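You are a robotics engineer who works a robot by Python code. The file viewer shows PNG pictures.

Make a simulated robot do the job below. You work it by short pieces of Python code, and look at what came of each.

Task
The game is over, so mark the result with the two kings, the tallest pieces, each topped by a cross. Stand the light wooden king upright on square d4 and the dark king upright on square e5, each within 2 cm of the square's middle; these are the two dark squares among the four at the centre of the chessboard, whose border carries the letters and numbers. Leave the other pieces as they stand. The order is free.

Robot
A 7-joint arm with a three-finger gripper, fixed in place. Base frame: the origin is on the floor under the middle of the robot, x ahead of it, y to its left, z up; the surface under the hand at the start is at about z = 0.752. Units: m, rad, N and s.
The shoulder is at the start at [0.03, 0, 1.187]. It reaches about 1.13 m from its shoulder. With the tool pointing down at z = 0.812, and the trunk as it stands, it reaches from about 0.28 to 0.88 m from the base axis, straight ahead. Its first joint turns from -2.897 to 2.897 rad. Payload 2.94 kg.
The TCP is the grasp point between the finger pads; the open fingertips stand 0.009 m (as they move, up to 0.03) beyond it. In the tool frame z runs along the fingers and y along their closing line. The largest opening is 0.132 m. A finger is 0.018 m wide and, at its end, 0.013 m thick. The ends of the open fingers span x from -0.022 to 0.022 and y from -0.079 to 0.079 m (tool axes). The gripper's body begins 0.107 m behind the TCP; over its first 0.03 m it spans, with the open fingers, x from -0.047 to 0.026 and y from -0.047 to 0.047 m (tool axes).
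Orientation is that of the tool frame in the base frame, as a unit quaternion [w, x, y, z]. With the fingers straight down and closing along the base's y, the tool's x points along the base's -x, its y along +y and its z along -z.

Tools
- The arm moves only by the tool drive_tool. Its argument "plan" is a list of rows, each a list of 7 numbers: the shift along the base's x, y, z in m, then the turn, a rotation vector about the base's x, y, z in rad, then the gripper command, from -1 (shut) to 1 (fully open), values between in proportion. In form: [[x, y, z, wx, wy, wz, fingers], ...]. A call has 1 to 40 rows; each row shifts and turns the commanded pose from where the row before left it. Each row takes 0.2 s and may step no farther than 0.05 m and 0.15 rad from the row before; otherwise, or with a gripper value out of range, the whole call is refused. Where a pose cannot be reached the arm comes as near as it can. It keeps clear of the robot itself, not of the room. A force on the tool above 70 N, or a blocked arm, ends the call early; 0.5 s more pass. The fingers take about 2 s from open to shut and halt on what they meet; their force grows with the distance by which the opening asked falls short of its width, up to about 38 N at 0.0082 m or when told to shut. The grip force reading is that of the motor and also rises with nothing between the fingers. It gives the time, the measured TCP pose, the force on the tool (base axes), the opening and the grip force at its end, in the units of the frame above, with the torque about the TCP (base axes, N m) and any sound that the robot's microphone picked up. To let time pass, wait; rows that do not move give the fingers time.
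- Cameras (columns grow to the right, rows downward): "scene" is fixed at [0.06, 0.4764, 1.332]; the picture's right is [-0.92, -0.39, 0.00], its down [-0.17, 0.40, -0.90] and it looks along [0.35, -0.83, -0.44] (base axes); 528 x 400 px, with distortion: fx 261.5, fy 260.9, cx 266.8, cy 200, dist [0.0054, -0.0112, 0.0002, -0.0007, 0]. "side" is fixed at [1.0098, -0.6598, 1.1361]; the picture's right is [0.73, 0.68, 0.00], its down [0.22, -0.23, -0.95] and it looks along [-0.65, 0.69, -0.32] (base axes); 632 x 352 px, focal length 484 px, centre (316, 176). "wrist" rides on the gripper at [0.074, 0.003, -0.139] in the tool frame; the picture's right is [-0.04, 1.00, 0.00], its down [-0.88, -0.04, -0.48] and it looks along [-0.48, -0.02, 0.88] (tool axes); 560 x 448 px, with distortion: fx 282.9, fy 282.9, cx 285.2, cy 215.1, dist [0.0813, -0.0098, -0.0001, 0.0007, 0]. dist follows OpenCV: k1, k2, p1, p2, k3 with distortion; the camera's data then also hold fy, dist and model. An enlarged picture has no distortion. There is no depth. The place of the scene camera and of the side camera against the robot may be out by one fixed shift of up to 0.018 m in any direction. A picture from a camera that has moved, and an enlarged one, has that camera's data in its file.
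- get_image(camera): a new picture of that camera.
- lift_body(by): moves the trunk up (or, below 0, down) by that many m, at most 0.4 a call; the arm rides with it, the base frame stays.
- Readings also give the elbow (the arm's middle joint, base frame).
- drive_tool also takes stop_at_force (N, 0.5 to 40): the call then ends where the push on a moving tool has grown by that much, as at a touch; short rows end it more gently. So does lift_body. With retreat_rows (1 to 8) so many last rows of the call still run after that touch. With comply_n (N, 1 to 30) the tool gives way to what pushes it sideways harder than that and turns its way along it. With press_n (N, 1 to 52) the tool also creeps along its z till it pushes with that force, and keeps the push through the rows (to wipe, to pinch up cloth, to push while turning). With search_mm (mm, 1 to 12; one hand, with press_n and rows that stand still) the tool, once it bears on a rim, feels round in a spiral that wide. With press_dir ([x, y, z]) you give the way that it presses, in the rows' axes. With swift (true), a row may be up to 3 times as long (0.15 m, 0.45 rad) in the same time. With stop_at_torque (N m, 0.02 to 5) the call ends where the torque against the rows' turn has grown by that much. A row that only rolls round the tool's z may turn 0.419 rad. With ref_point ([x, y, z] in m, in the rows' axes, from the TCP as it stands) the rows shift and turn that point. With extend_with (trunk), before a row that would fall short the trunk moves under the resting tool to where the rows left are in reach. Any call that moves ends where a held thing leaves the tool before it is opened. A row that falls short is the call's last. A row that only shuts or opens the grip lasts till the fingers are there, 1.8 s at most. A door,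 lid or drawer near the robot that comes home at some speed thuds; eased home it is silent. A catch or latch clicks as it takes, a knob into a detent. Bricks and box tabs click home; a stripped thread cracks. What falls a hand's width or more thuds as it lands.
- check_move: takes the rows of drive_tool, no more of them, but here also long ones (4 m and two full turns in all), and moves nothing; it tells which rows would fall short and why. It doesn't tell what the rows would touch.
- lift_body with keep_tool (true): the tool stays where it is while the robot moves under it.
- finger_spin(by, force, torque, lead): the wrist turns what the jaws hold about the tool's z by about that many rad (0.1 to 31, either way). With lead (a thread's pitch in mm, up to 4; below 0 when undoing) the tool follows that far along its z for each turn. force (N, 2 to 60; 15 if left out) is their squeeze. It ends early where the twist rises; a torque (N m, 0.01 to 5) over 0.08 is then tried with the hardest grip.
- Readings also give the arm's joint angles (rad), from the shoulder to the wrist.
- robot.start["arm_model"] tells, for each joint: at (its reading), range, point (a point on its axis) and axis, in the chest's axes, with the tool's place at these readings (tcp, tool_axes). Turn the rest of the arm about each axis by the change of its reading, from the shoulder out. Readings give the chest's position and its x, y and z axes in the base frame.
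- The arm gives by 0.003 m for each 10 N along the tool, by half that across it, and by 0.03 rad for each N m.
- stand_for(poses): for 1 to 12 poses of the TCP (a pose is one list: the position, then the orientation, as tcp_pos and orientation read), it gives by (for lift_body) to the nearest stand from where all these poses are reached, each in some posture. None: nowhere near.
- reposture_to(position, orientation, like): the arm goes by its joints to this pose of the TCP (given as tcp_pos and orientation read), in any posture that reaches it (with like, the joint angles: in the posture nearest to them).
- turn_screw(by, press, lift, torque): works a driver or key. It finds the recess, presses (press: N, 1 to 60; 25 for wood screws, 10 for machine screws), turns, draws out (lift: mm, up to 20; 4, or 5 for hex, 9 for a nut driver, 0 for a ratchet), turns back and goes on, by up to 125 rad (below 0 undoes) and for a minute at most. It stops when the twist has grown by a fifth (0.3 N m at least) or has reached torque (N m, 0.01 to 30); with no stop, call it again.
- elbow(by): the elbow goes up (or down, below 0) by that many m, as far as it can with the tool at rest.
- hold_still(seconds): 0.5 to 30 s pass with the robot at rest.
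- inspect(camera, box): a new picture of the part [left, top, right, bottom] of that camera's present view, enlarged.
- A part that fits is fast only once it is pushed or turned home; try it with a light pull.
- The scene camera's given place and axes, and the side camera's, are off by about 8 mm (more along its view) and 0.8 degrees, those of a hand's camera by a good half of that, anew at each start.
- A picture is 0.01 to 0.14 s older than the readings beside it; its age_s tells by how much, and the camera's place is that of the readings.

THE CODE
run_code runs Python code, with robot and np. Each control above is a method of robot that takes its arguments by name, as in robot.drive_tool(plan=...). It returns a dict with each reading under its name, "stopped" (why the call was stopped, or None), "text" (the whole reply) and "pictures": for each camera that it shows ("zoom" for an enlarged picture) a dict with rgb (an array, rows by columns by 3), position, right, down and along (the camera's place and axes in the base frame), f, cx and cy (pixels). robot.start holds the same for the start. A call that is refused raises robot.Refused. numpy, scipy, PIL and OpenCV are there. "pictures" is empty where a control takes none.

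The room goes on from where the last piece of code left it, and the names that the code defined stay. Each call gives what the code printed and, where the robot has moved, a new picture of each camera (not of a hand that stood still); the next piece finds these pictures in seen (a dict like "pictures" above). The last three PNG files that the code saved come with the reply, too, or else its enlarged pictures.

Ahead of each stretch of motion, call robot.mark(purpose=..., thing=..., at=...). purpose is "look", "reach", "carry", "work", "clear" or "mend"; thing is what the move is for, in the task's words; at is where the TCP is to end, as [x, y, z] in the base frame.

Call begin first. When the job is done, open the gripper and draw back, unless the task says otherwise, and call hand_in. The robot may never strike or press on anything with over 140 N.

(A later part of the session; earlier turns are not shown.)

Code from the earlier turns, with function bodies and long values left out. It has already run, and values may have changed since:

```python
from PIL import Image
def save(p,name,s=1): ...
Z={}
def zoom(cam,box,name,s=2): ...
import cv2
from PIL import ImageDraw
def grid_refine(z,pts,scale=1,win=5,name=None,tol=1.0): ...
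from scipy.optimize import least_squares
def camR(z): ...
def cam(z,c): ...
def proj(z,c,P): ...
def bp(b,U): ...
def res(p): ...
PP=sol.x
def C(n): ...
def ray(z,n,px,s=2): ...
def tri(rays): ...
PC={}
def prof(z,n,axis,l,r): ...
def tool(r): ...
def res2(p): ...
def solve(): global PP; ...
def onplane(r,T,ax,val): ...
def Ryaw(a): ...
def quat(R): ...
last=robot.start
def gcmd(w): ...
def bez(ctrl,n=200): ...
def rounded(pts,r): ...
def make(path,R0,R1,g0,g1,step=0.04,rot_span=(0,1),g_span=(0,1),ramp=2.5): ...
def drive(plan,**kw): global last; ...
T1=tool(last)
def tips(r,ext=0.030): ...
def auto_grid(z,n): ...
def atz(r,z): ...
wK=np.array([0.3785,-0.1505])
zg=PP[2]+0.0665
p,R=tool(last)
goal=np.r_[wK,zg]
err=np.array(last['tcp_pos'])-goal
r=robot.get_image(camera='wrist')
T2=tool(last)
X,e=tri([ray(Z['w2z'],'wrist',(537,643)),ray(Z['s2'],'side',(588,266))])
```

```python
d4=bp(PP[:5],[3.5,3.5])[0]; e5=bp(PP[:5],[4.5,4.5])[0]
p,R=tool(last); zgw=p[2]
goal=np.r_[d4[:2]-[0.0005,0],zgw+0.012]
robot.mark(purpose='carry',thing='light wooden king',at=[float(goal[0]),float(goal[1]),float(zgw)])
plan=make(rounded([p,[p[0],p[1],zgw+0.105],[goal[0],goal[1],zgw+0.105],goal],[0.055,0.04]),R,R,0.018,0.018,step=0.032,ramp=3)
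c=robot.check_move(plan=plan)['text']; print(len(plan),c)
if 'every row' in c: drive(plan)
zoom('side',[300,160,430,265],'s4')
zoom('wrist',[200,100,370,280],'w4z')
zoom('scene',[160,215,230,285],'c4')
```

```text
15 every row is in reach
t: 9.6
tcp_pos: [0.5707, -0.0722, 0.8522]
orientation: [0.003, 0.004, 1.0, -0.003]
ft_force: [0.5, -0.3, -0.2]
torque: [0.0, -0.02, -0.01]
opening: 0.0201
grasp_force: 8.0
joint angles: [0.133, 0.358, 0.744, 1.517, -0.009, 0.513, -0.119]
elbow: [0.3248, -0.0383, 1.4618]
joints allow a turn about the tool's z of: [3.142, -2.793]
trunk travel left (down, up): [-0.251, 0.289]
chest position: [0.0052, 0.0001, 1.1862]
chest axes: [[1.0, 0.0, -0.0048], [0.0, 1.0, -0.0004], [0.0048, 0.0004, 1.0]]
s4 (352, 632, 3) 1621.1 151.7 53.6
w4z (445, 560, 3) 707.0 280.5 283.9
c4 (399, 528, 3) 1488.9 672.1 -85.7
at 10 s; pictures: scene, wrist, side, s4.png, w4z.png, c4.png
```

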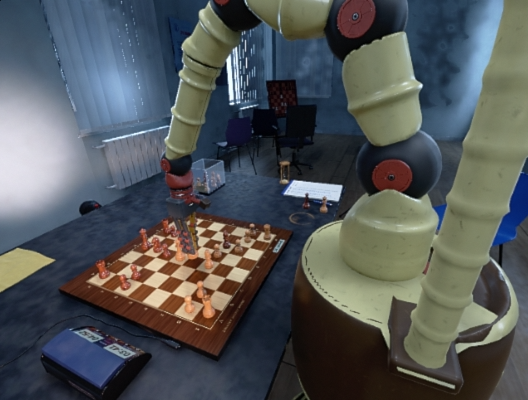

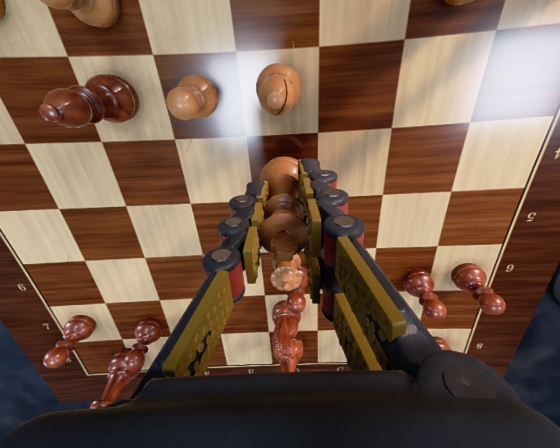

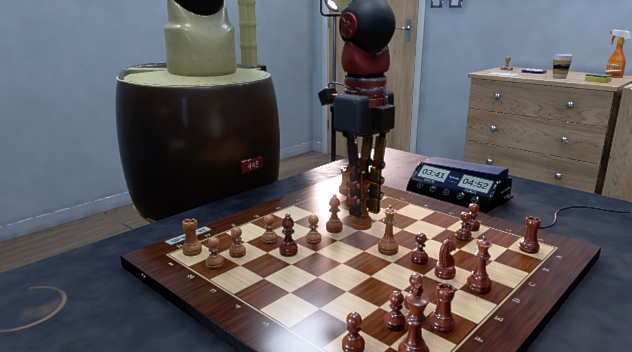

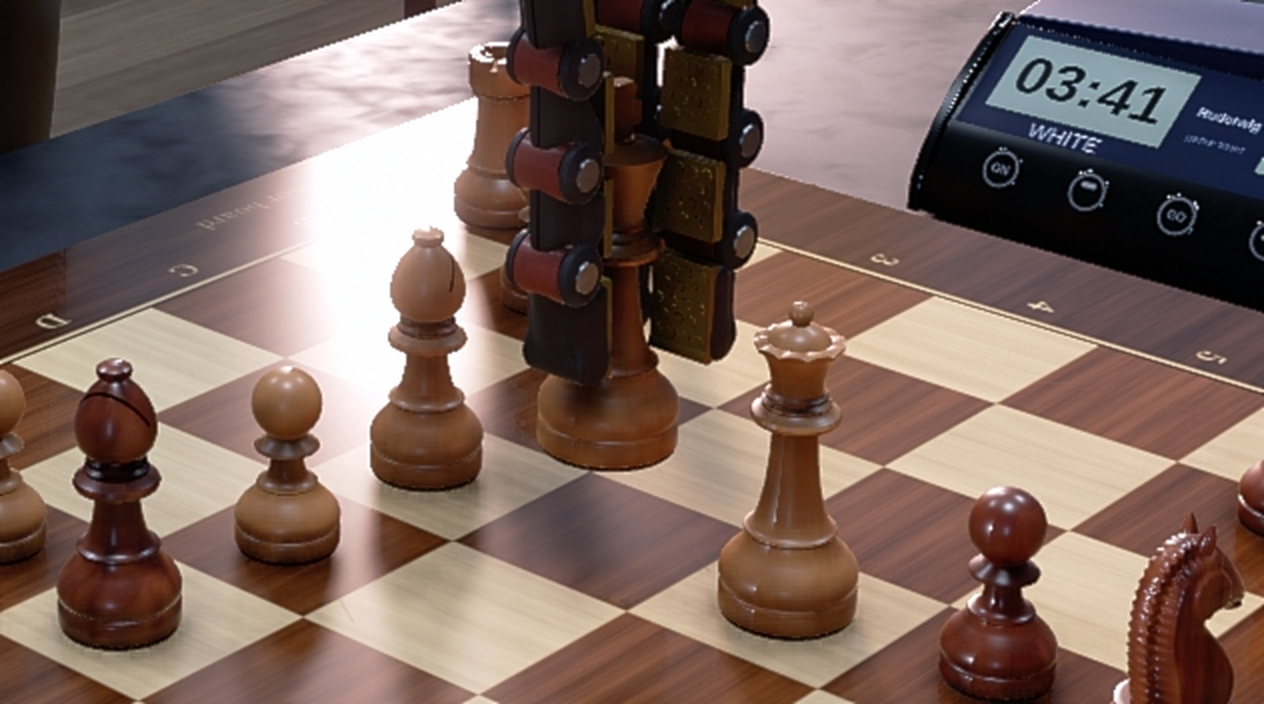

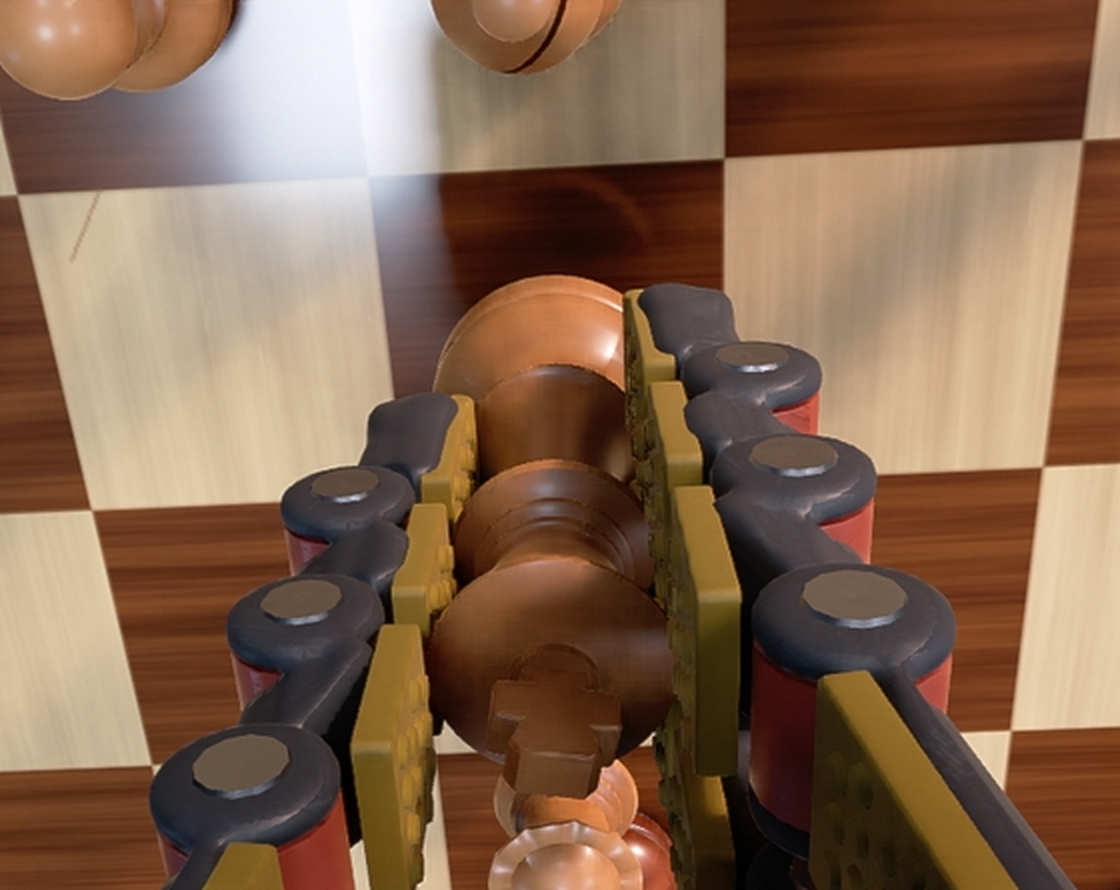

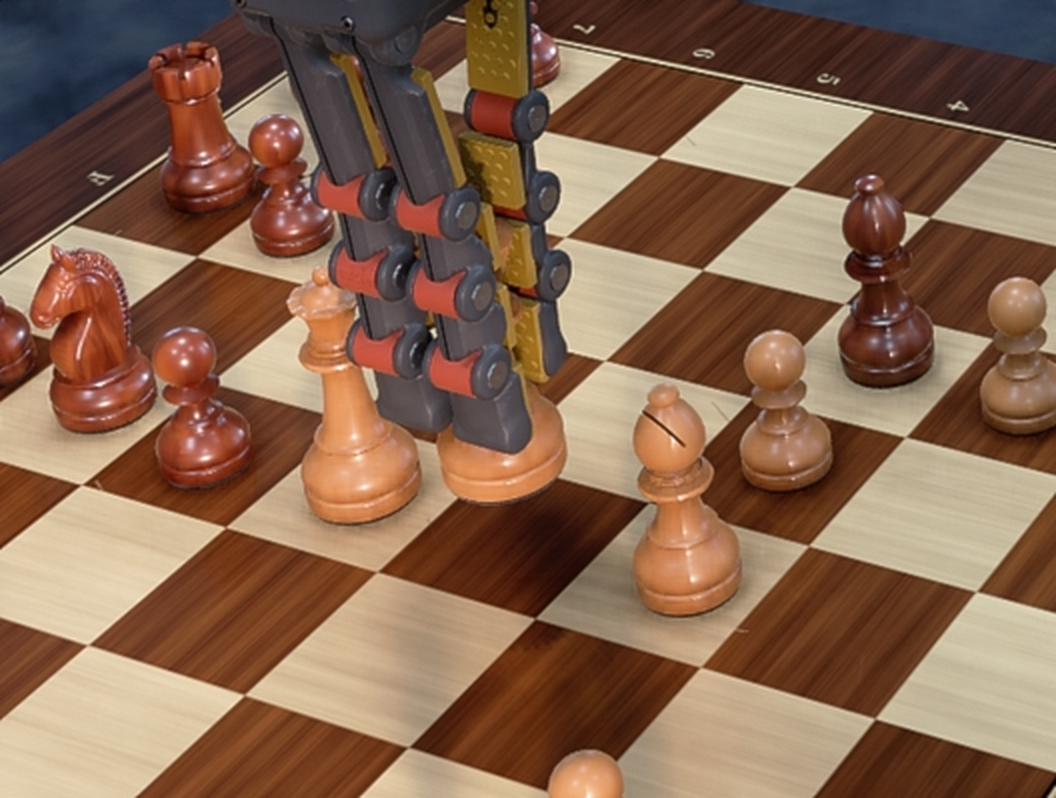

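```python
T4=tool(last)
X,e=tri([ray(Z['w4z'],'wrist',(556,778)),ray(Z['s4'],'side',(618,80))]);print('top',X,e,T4[1].T@(X-T4[0]),X[2]-0.0945-PP[2])
B,e=tri([ray(Z['c4'],'scene',(502,440)),ray(Z['s4'],'side',(608,407))]);print('bulge',B,e,B[2]-0.0104-PP[2])
Q,e=tri([ray(Z['c4'],'scene',(359,463)),ray(Z['s4'],'side',(788,570))]);print('queen bulge',Q,e,Q[2]-0.0104-PP[2])
def overlay(z,n,base,top,name,s=2):
    im=Image.fromarray(z['rgb']); im=im.resize((im.width*s,im.height*s),Image.LANCZOS); d=ImageDraw.Draw(im)
    ax=(top-base)/np.linalg.norm(top-base); a=np.cross(ax,[0,1,0]); a/=np.linalg.norm(a); b=np.cross(ax,a); t=np.linspace(0,2*np.pi,60)[:,None]
    for h,r in [(0.001,0.0173),(0.0104,0.0173),(0.023,0.012),(0.0526,0.0118),(0.0772,0.0126),(0.0945,0.003)]:
        d.line([tuple(q) for q in s*proj(z,C(n),base+h*ax+r*(np.cos(t)*a+np.sin(t)*b))],fill='lime')
    im.save(name)
ax=(X-B)/np.linalg.norm(X-B); base=B-0.0104*ax; print(ax,base,d4)
overlay(Z['s4'],'side',base,X,'o1.png');overlay(Z['w4z'],'wrist',base,X,'o2.png');overlay(Z['c4'],'scene',base,X,'o3.png')
```

```text
top [ 0.5692 -0.0718  0.8934] 0.0005850762035470524 [ 0.0013  0.0001 -0.0412] 0.025368140229206415
bulge [ 0.5698 -0.0716  0.8086] 3.788951498819833e-05 0.024734518135509642
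queen bulge [ 0.6262 -0.073   0.7841] 0.00024101136994869035 0.00018629272267056685
[-0.0074 -0.0022  1.    ] [ 0.5699 -0.0716  0.7982] [ 0.5714 -0.0722  0.7735]
at 10 s; pictures: o1.png, o2.png, o3.png
```

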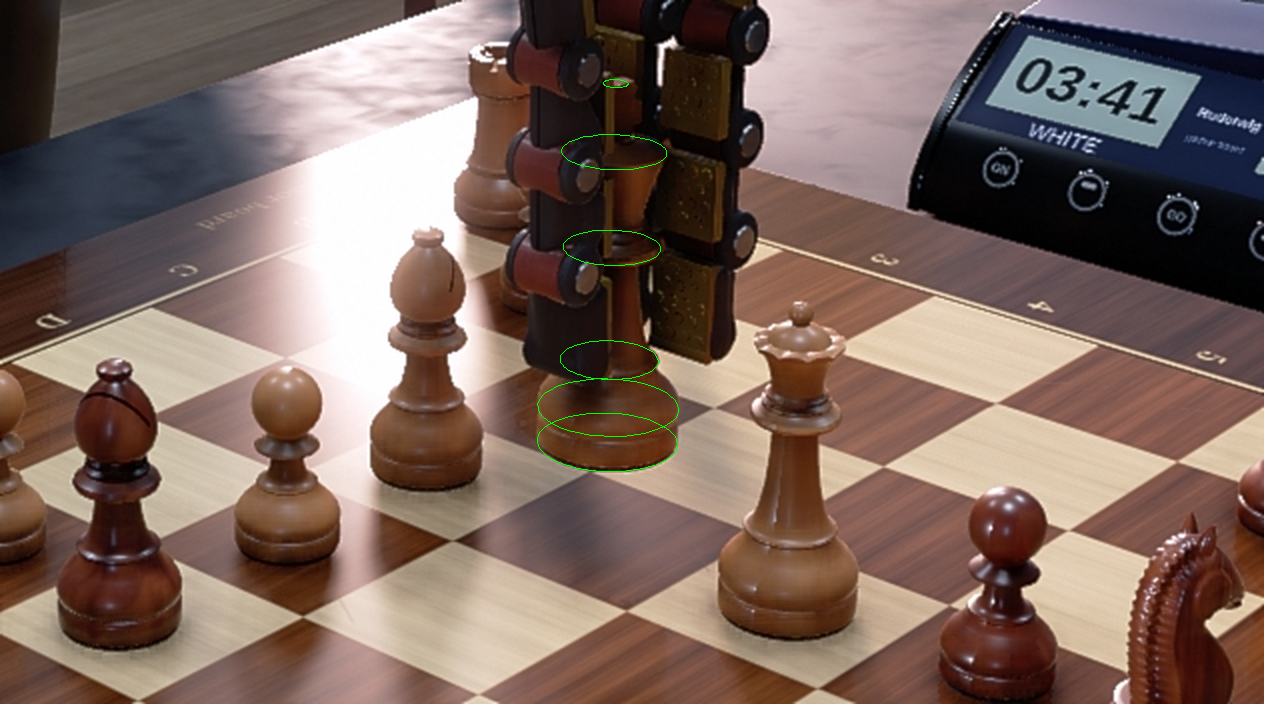

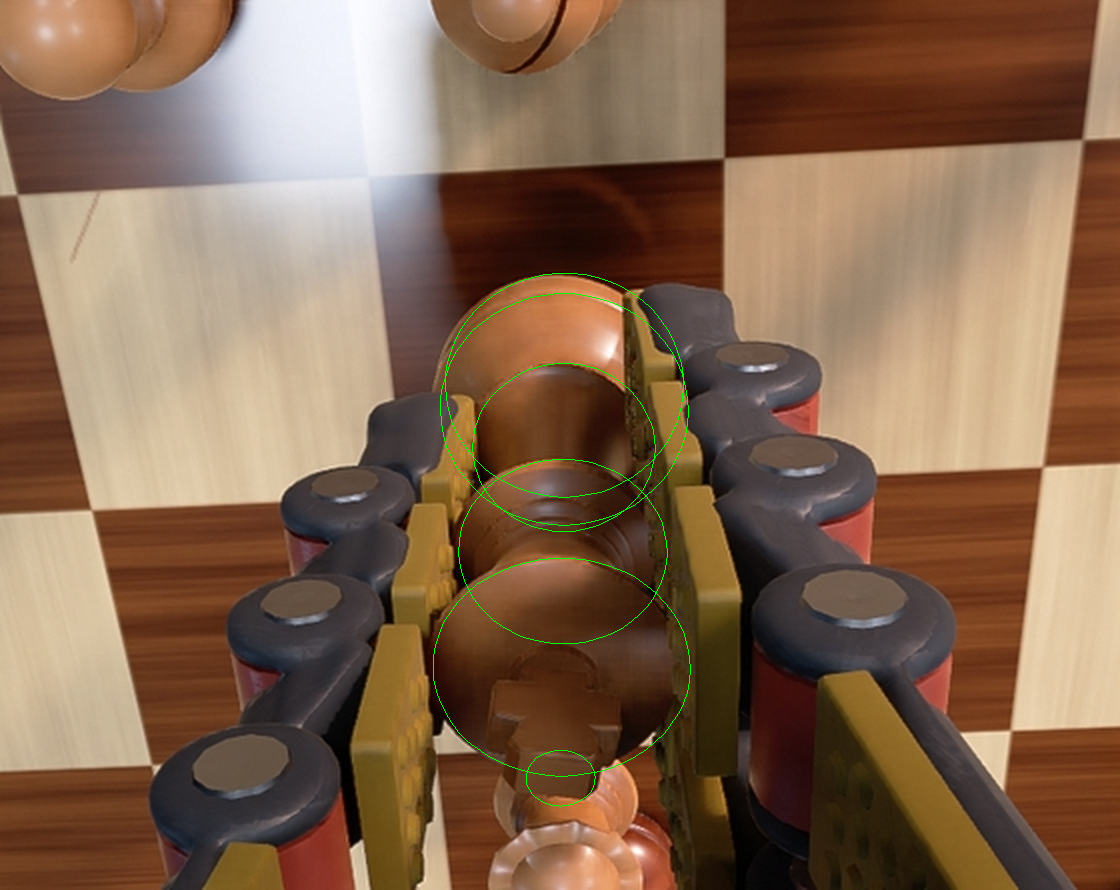

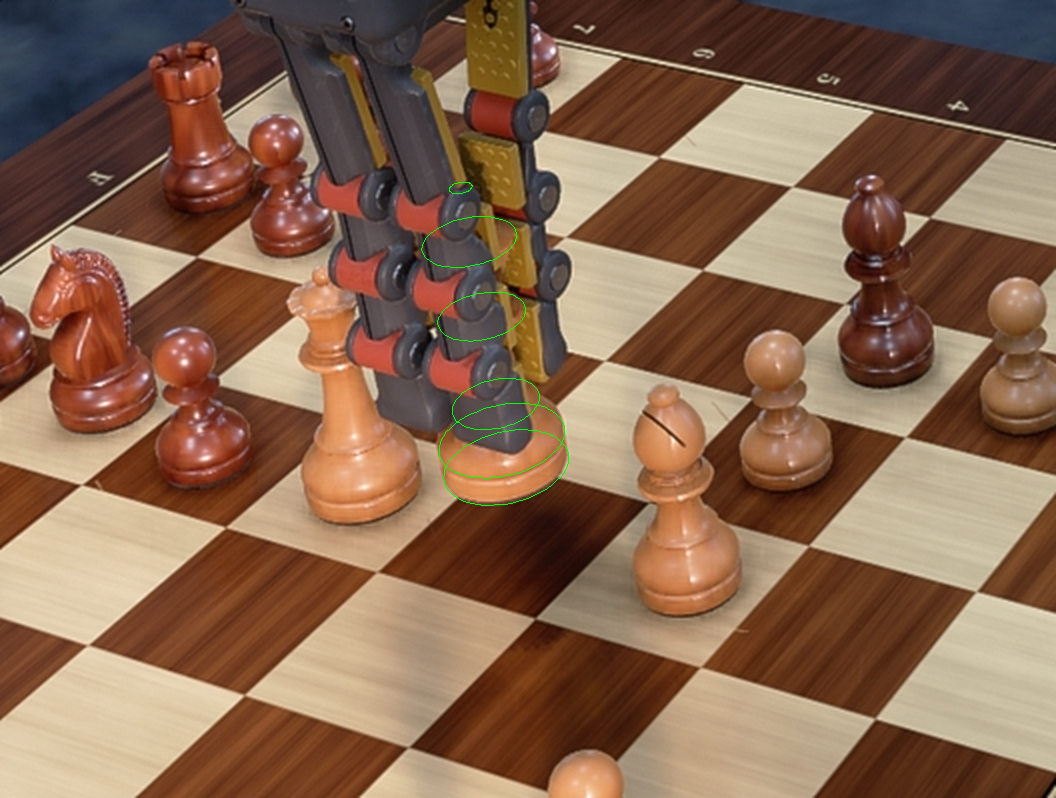

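```python
g=gcmd(0.018)
robot.mark(purpose='carry',thing='light wooden king',at=[0.5715,-0.0722,0.8265])
drive([[0.0005,0,-0.010,0,0,0,g],[0.0003,0,-0.010,0,0,0,g],[0,0,-0.003,0,0,0,g],[0,0,-0.002,0,0,0,g],[0,0,-0.0012,0,0,0,g]],stop_at_force=3)
zoom('side',[300,160,430,265],'s5')
zoom('scene',[160,215,230,285],'c5')
overlay(Z['s5'],'side',d4,d4+[0,0,0.0945],'s5.png');overlay(Z['c5'],'scene',d4,d4+[0,0,0.0945],'c5.png')
```

```text
t: 11.8
tcp_pos: [0.5709, -0.0729, 0.8267]
orientation: [0.003, 0.004, 1.0, -0.003]
ft_force: [-0.5, -1.0, -0.3]
torque: [-0.03, -0.02, -0.04]
opening: 0.0201
grasp_force: 7.7
joint angles: [0.133, 0.401, 0.759, 1.494, -0.009, 0.478, -0.119]
elbow: [0.3373, -0.0419, 1.443]
joints allow a turn about the tool's z of: [3.142, -2.793]
trunk travel left (down, up): [-0.251, 0.289]
chest position: [0.0055, -0.0, 1.1862]
chest axes: [[1.0, 0.0, -0.005], [0.0, 1.0, -0.0003], [0.005, 0.0003, 1.0]]
stopped in row 5: the force on the tool changed by as much as was asked; the commanded pose now lies on the row's line, as far along as the tool got
s5 (352, 632, 3) 1621.1 151.7 53.6
c5 (399, 528, 3) 1488.9 672.1 -85.7
at 12 s; pictures: scene, wrist, side, s5.png, c5.png
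```

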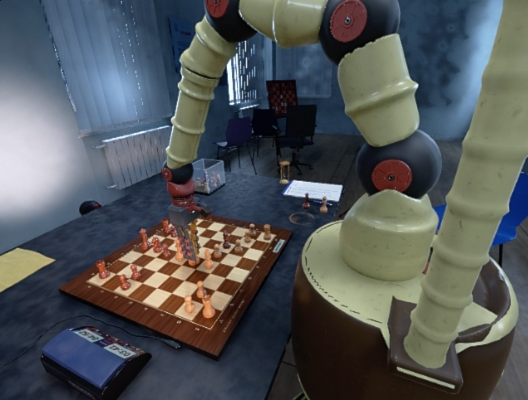

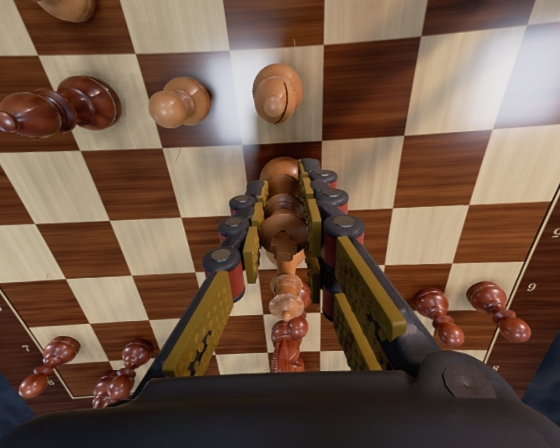

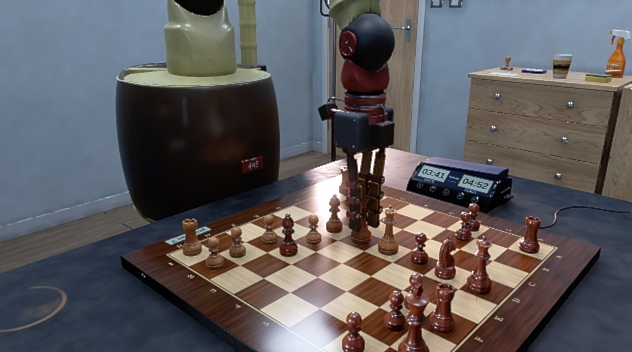

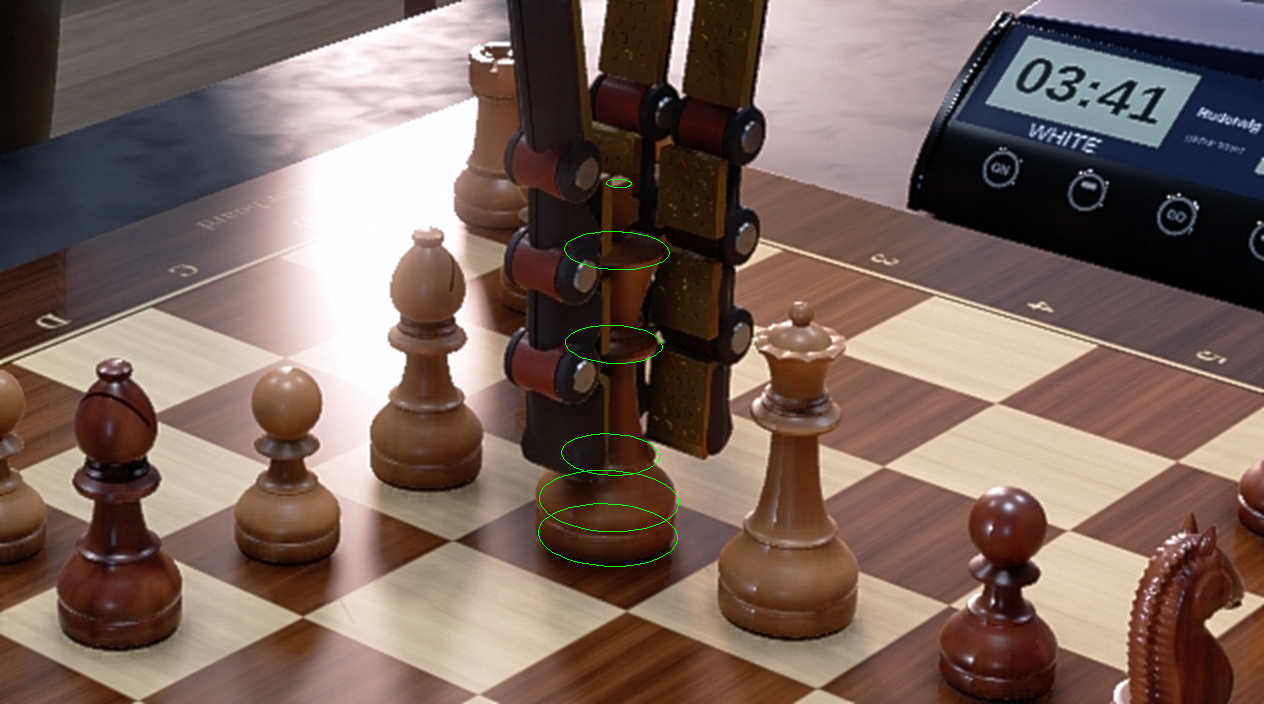

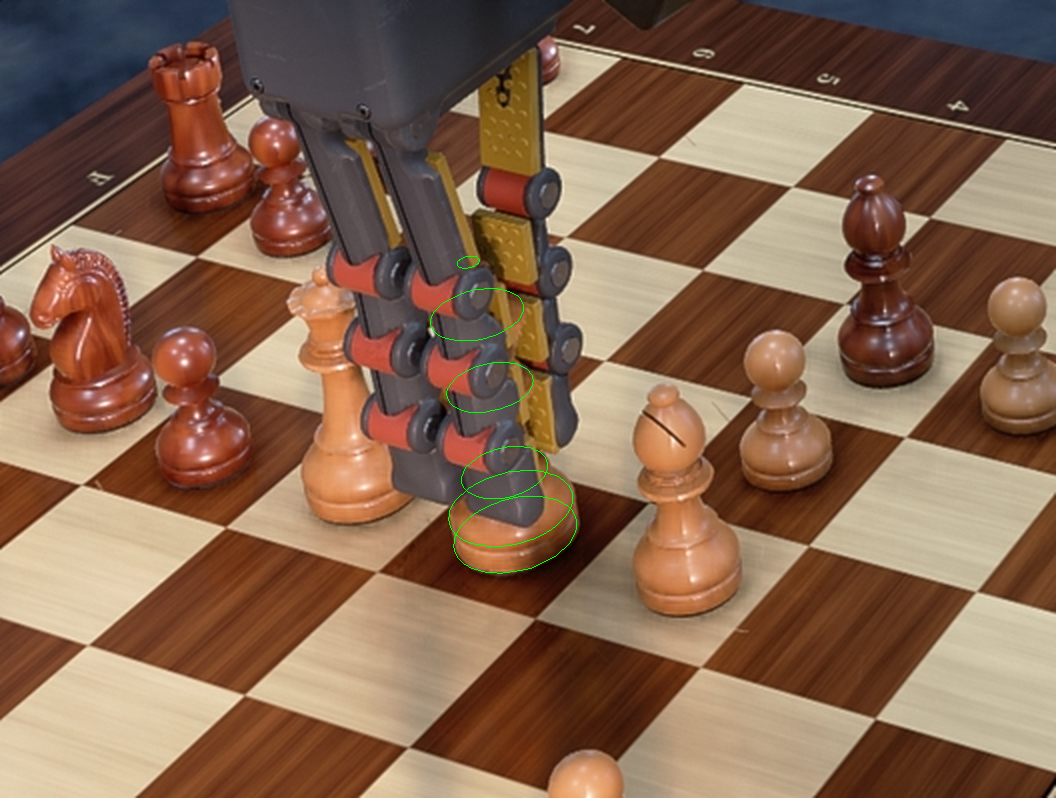

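```python
p,R=tool(last); up=np.r_[p[:2],0.922]
robot.mark(purpose='clear',thing='light wooden king',at=list(map(float,up)))
drive([[0,0,0,0,0,0,gcmd(0.048)]]+make(np.array([p,up]),R,R,0.048,0.048,step=0.035))
p,R=tool(last); goal=np.r_[PC['bK'][:2],0.915]
plan=make(bez([p,p+[0.03,-0.03,0.03],goal+[-0.02,0.02,0.04],goal]),R,Ryaw(-np.pi/2),0.048,0.048,step=0.04)
c=robot.check_move(plan=plan+[[0,0,-0.09,0,0,0,0]])['text']; print(len(plan),c)
if 'every row' in c:
    robot.mark(purpose='reach',thing='dark king',at=[float(goal[0]),float(goal[1]),0.828])
    drive(plan)
zoom('side',[330,215,500,352],'s6')
zoom('wrist',[0,0,560,448],'w6')
zoom('wrist',[200,90,370,250],'w6z')
for n,k in [('side','s6'),('wrist','w6z')]:
    print(k,(2*proj(Z[k],C(n),np.vstack([tips(last),PC['bK']]))).round(0).tolist())
```

```text
t: 14.8
tcp_pos: [0.5704, -0.0712, 0.9214]
orientation: [0.002, 0.004, 1.0, -0.003]
ft_force: [0.6, 0.3, 0.1]
torque: [-0.03, 0.04, 0.0]
opening: 0.0476
grasp_force: 0.0
joint angles: [0.133, 0.251, 0.691, 1.566, -0.007, 0.625, -0.119]
elbow: [0.2915, -0.0358, 1.5036]
joints allow a turn about the tool's z of: [3.142, -2.793]
trunk travel left (down, up): [-0.251, 0.289]
chest position: [0.0051, 0.0001, 1.1862]
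chest axes: [[1.0, 0.0, -0.0047], [0.0, 1.0, -0.0004], [0.0047, 0.0004, 1.0]]
13 every row is in reach
t: 18.6
tcp_pos: [0.7928, -0.2627, 0.9186]
orientation: [0.0, 0.706, 0.708, 0.001]
ft_force: [0.0, -0.2, -1.1]
torque: [-0.03, -0.03, -0.02]
opening: 0.0476
grasp_force: 0.1
joint angles: [0.335, 0.97, 0.298, 0.761, 0.003, 1.103, 1.23]
elbow: [0.417, -0.1364, 1.3405]
joints allow a turn about the tool's z of: [1.745, -4.189]
trunk travel left (down, up): [-0.251, 0.289]
chest position: [0.0081, -0.0012, 1.1847]
chest axes: [[1.0, 0.0, -0.0068], [0.0, 1.0, 0.0012], [0.0068, -0.0012, 1.0]]
s6 (352, 632, 3) 1242.4 61.6 -100.2
w6 (445, 560, 3) 293.5 284.9 214.4
w6z (445, 560, 3) 796.8 280.5 347.0
s6 [[582.0, 211.0], [533.0, 242.0], [820.0, 265.0], [775.0, 299.0], [754.0, 315.0], [705.0, 352.0], [647.0, 359.0]]
w6z [[353.0, 497.0], [368.0, 638.0], [771.0, 369.0], [768.0, 521.0], [766.0, 584.0], [764.0, 717.0], [561.0, 501.0]]
at 19 s; pictures: scene, wrist, side, s6.png, w6.png, w6z.png
```

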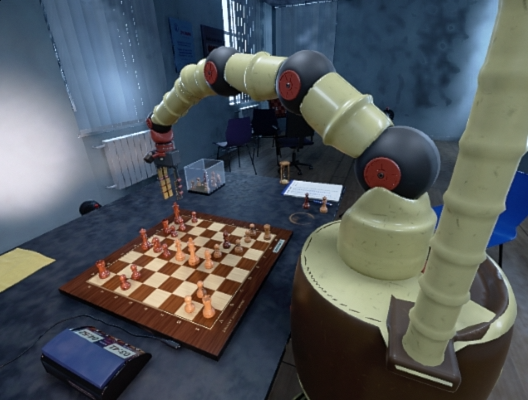

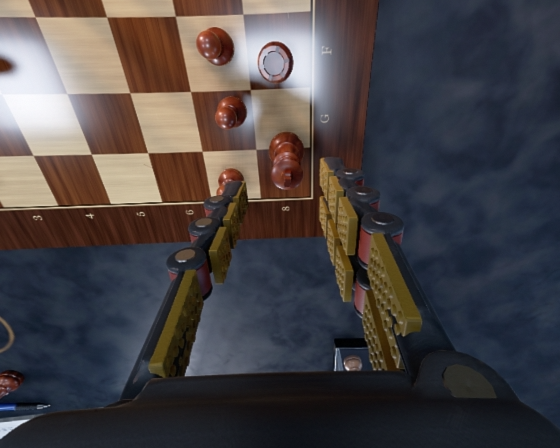

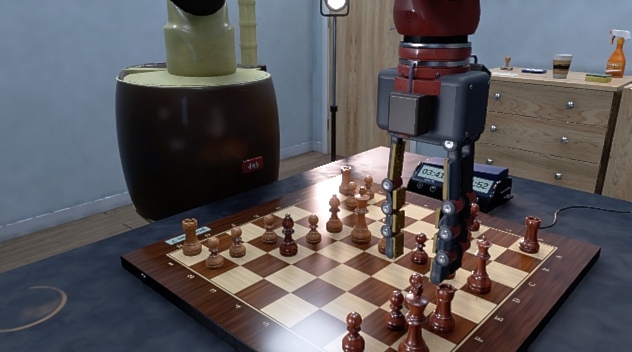

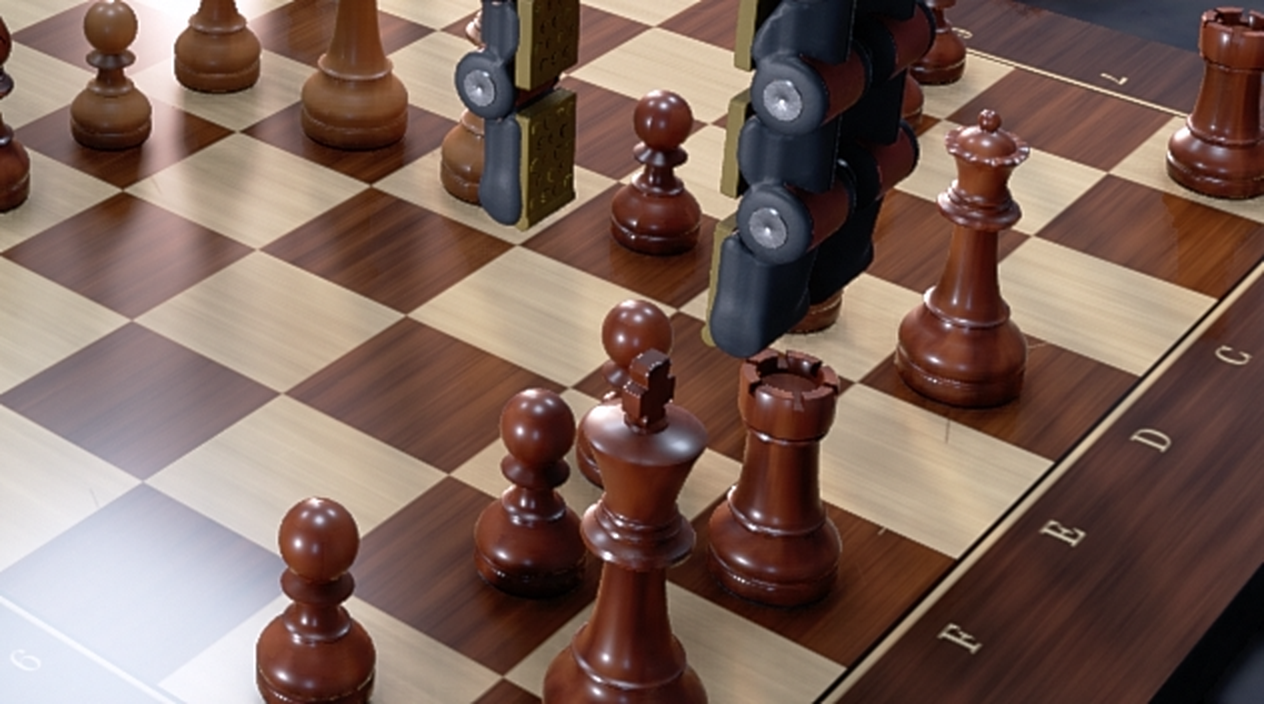

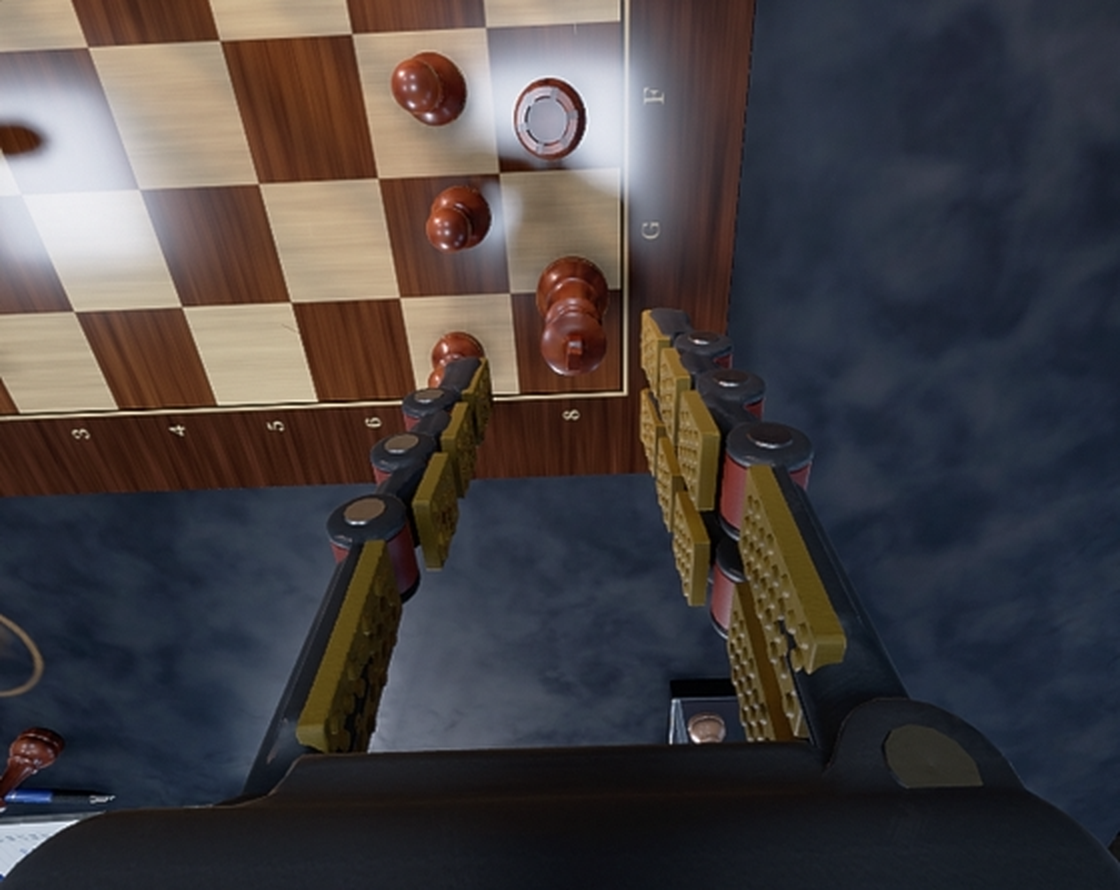

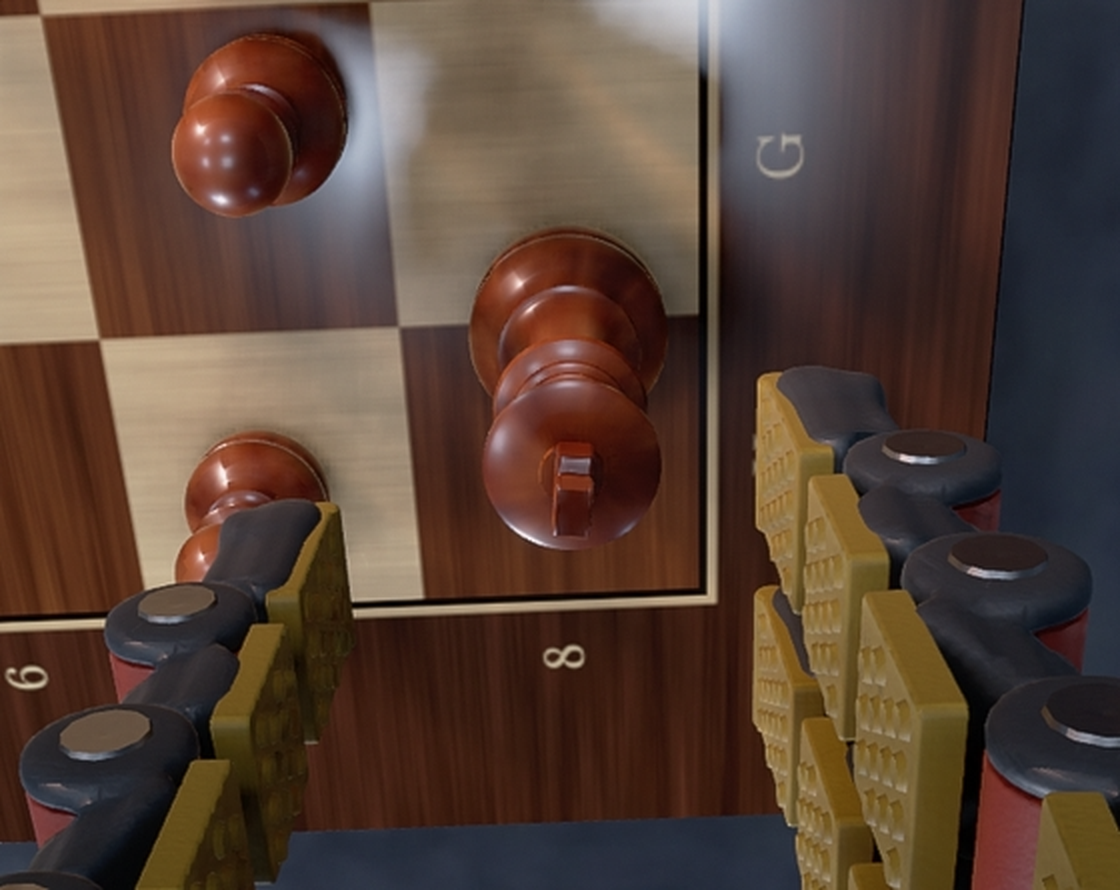

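```python
# camera-to-tool transform, from the fingertip-checked view
pc,Rc=cam(Z['w1'],C('wrist')); Rct=T1[1].T@Rc; pct=T1[1].T@(pc-T1[0])
def tool_from_cam(pc,Rc): Rt=Rc@Rct.T; return pc-Rt@pct,Rt
def pnp(z,U,px):
    f=lambda c:(2*proj(z,c,bp(PP[:5],U))-np.array(px)).ravel()
    s=least_squares(f,C('wrist'),x_scale=0.01); print('pnp rms',np.sqrt((s.fun**2).mean())); return s.x
print(tool_from_cam(*cam(Z['w6'],C('wrist'))),tool(last))
z=Z['w6']; gray=cv2.GaussianBlur(cv2.cvtColor(z['rgb'],cv2.COLOR_RGB2GRAY).astype(np.float32),(0,0),0.8)
pts=[((7,7),(511,292)),((7,6),(400,298)),((7,5),(291,303)),((7,4),(182,308)),((7,3),(76,312)),((6,6),(378,178)),((6,5),(259,184)),((5,7),(486,27)),((5,6),(352,34)),((5,5),(219,41)),((5,4),(88,47)),((6,4),(140,189))]
px=cv2.cornerSubPix(gray,(np.array([b for a,b in pts],np.float32)/2-0.5).reshape(-1,1,2),(4,4),(-1,-1),(3,50,0.001)).reshape(-1,2)
c6=pnp(z,[a for a,b in pts],(px+0.5)*2)
T6=tool_from_cam(*cam(z,c6)); print(T6)
def ray_c(z,c,px):
    p,R=cam(z,c); x,y=np.array(px)/2; d=R@np.array([(x-z['cx'])/z['f'],(y-z['cy'])/z['f'],1]); return p,d/np.linalg.norm(d)
bKm=atz(ray_c(Z['w6z'],c6,(572.5,464)),PP[2]+0.0772); print('crown',bKm,PC['bK'],bKm-T6[0])
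print(atz(ray(Z['w6z'],'wrist',(572.5,464)),PP[2]+0.0772))
for k in ['pg7','ph7','rf8']: print(k,PC[k]-PC['bK'])
for px in [(759,376),(756,524),(756,590),(754,722),(339,505),(353,632)]: print(onplane(ray_c(Z['w6z'],c6,px),T6,2,0.03))
```

```text
(array([ 0.7919, -0.2635,  0.9185]), array([[-0.0062,  1.    ,  0.0027],
       [ 1.    ,  0.0062,  0.0038],
       [ 0.0038,  0.0027, -1.    ]])) (array([ 0.7928, -0.2627,  0.9186]), array([[-0.0028,  1.    ,  0.0014],
       [ 1.    ,  0.0028,  0.0014],
       [ 0.0014,  0.0014, -1.    ]]))
pnp rms 0.39877118283179364
(array([ 0.7914, -0.2621,  0.9194]), array([[-0.0033,  1.    ,  0.0019],
       [ 1.    ,  0.0033,  0.006 ],
       [ 0.006 ,  0.0019, -1.    ]]))
crown [ 0.7937 -0.2634  0.8507] [ 0.7926 -0.2635  0.8674] [ 0.0023 -0.0013 -0.0687]
[ 0.7942 -0.2646  0.8507]
pg7 [-0.0483  0.0368 -0.0546]
ph7 [-0.0589 -0.0313 -0.0546]
rf8 [-0.0061  0.0751 -0.0401]
[0.0219 0.0235 0.03  ]
[0.0043 0.0233 0.03  ]
[-0.0041  0.0234  0.03  ]
[-0.0221  0.0234  0.03  ]
[ 0.0089 -0.0246  0.03  ]
[-0.0074 -0.0248  0.03  ]
at 19 s; pictures: none, as the robot has not moved
```

```python
p,R=tool(last); goal=p+[0.0023,-0.0013,-0.090]
robot.mark(purpose='reach',thing='dark king',at=list(map(float,goal)))
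drive(make(np.array([p,goal]),R,R,0.048,0.048,step=0.03))
zoom('side',[330,235,500,352],'s7')
zoom('wrist',[200,120,370,280],'w7z')
```

```text
t: 20.2
tcp_pos: [0.7942, -0.2652, 0.8261]
orientation: [-0.001, 0.706, 0.708, 0.002]
ft_force: [0.4, -0.3, 0.2]
torque: [-0.02, 0.01, -0.01]
opening: 0.0476
grasp_force: 0.0
joint angles: [0.339, 1.108, 0.309, 0.7, 0.005, 1.018, 1.227]
elbow: [0.4339, -0.1422, 1.2795]
joints allow a turn about the tool's z of: [1.745, -4.189]
trunk travel left (down, up): [-0.251, 0.289]
chest position: [0.0083, -0.0014, 1.1847]
chest axes: [[1.0, 0.0, -0.007], [0.0, 1.0, 0.0013], [0.007, -0.0013, 1.0]]
s7 (352, 632, 3) 1454.8 18.2 -177.5
w7z (445, 560, 3) 793.2 280.5 264.1
at 20 s; pictures: scene, wrist, side, s7.png, w7z.png
```

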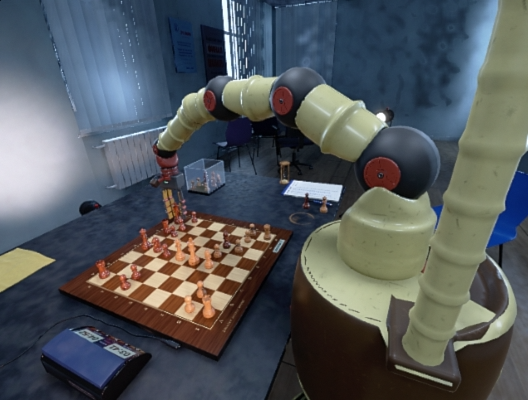

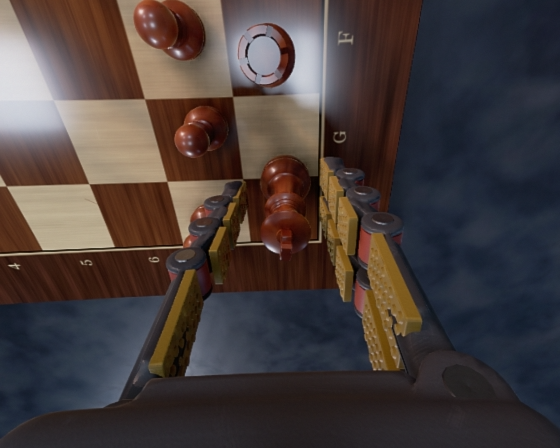

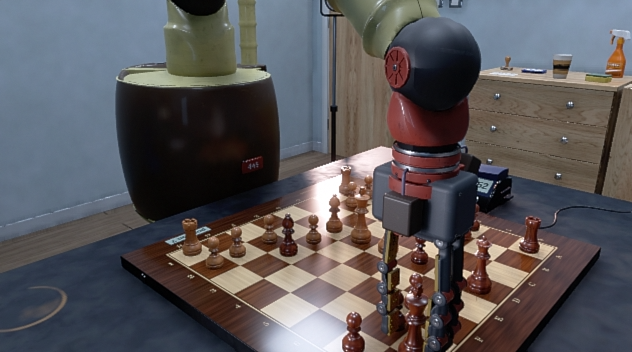

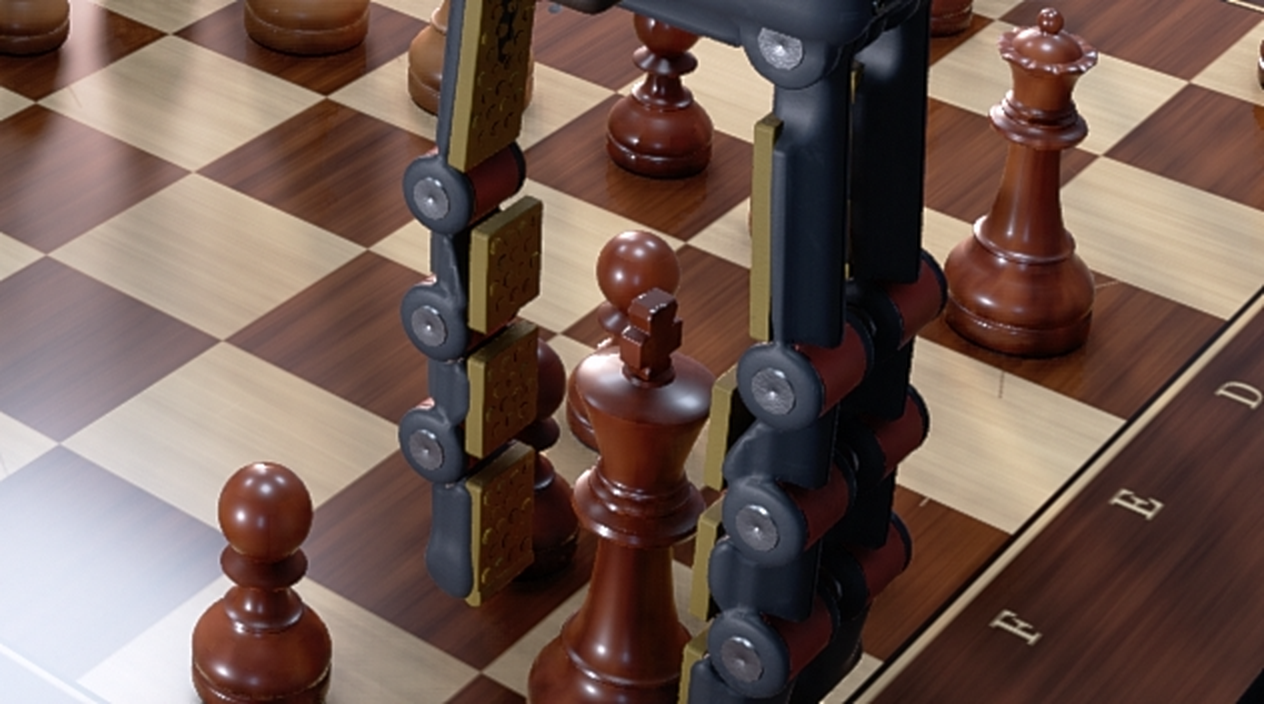

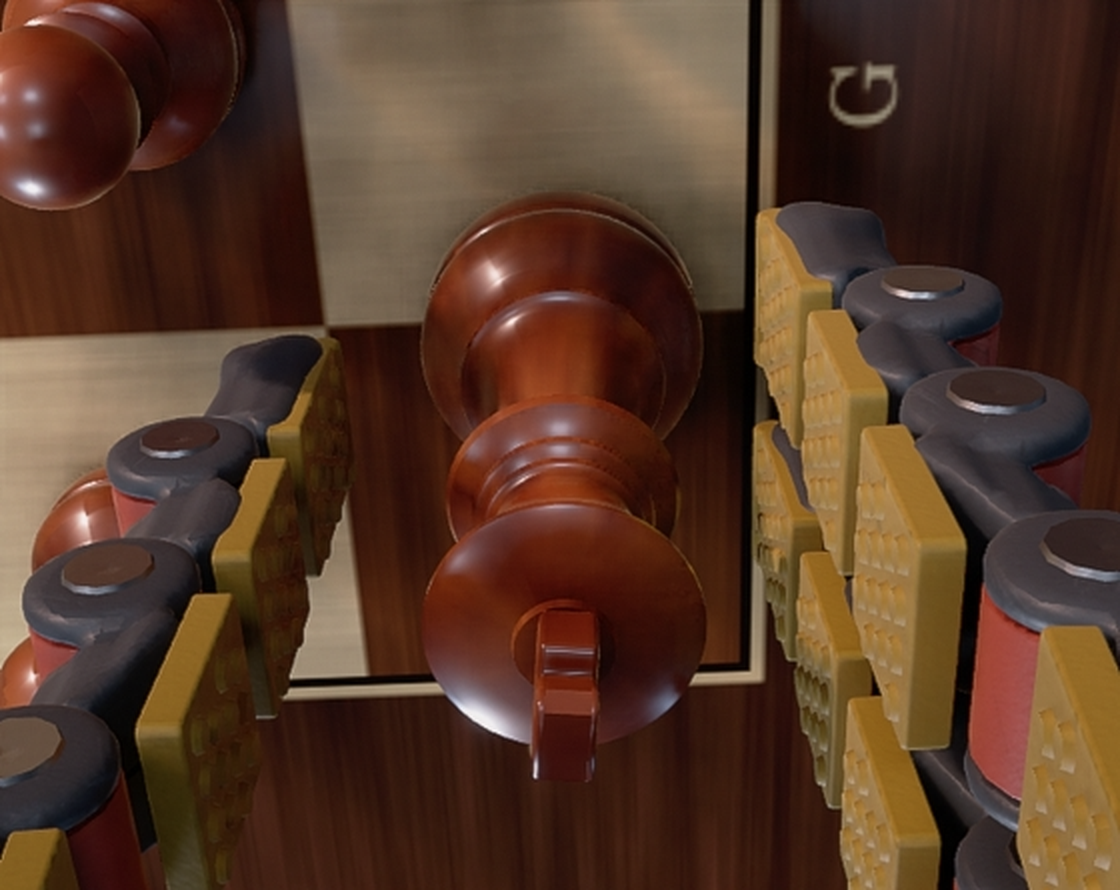

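```python
drive([[0,0,0,0,0,0,gcmd(0.018)]])
zoom('side',[330,235,500,352],'s8')
zoom('wrist',[200,120,370,280],'w8z')
zoom('scene',[155,190,205,235],'c8')
```

```text
t: 21.1
tcp_pos: [0.7939, -0.2647, 0.8263]
orientation: [-0.001, 0.706, 0.708, 0.001]
ft_force: [0.1, 0.6, 0.5]
mean force: [0.2, 0.14, 0.28]
torque: [0.04, 0.01, -0.04]
opening: 0.0207
grasp_force: 9.3
joint angles: [0.339, 1.108, 0.309, 0.7, 0.005, 1.019, 1.227]
elbow: [0.4339, -0.1422, 1.2795]
joints allow a turn about the tool's z of: [1.745, -4.189]
trunk travel left (down, up): [-0.251, 0.289]
chest position: [0.0081, -0.0013, 1.1847]
chest axes: [[1.0, 0.0, -0.0068], [0.0, 1.0, 0.0012], [0.0068, -0.0012, 1.0]]
s8 (352, 632, 3) 1454.8 18.2 -177.5
w8z (445, 560, 3) 793.2 280.5 264.1
c8 (399, 528, 3) 2314.3 1031.1 88.8
at 21 s; pictures: scene, wrist, side, s8.png, w8z.png, c8.png
```

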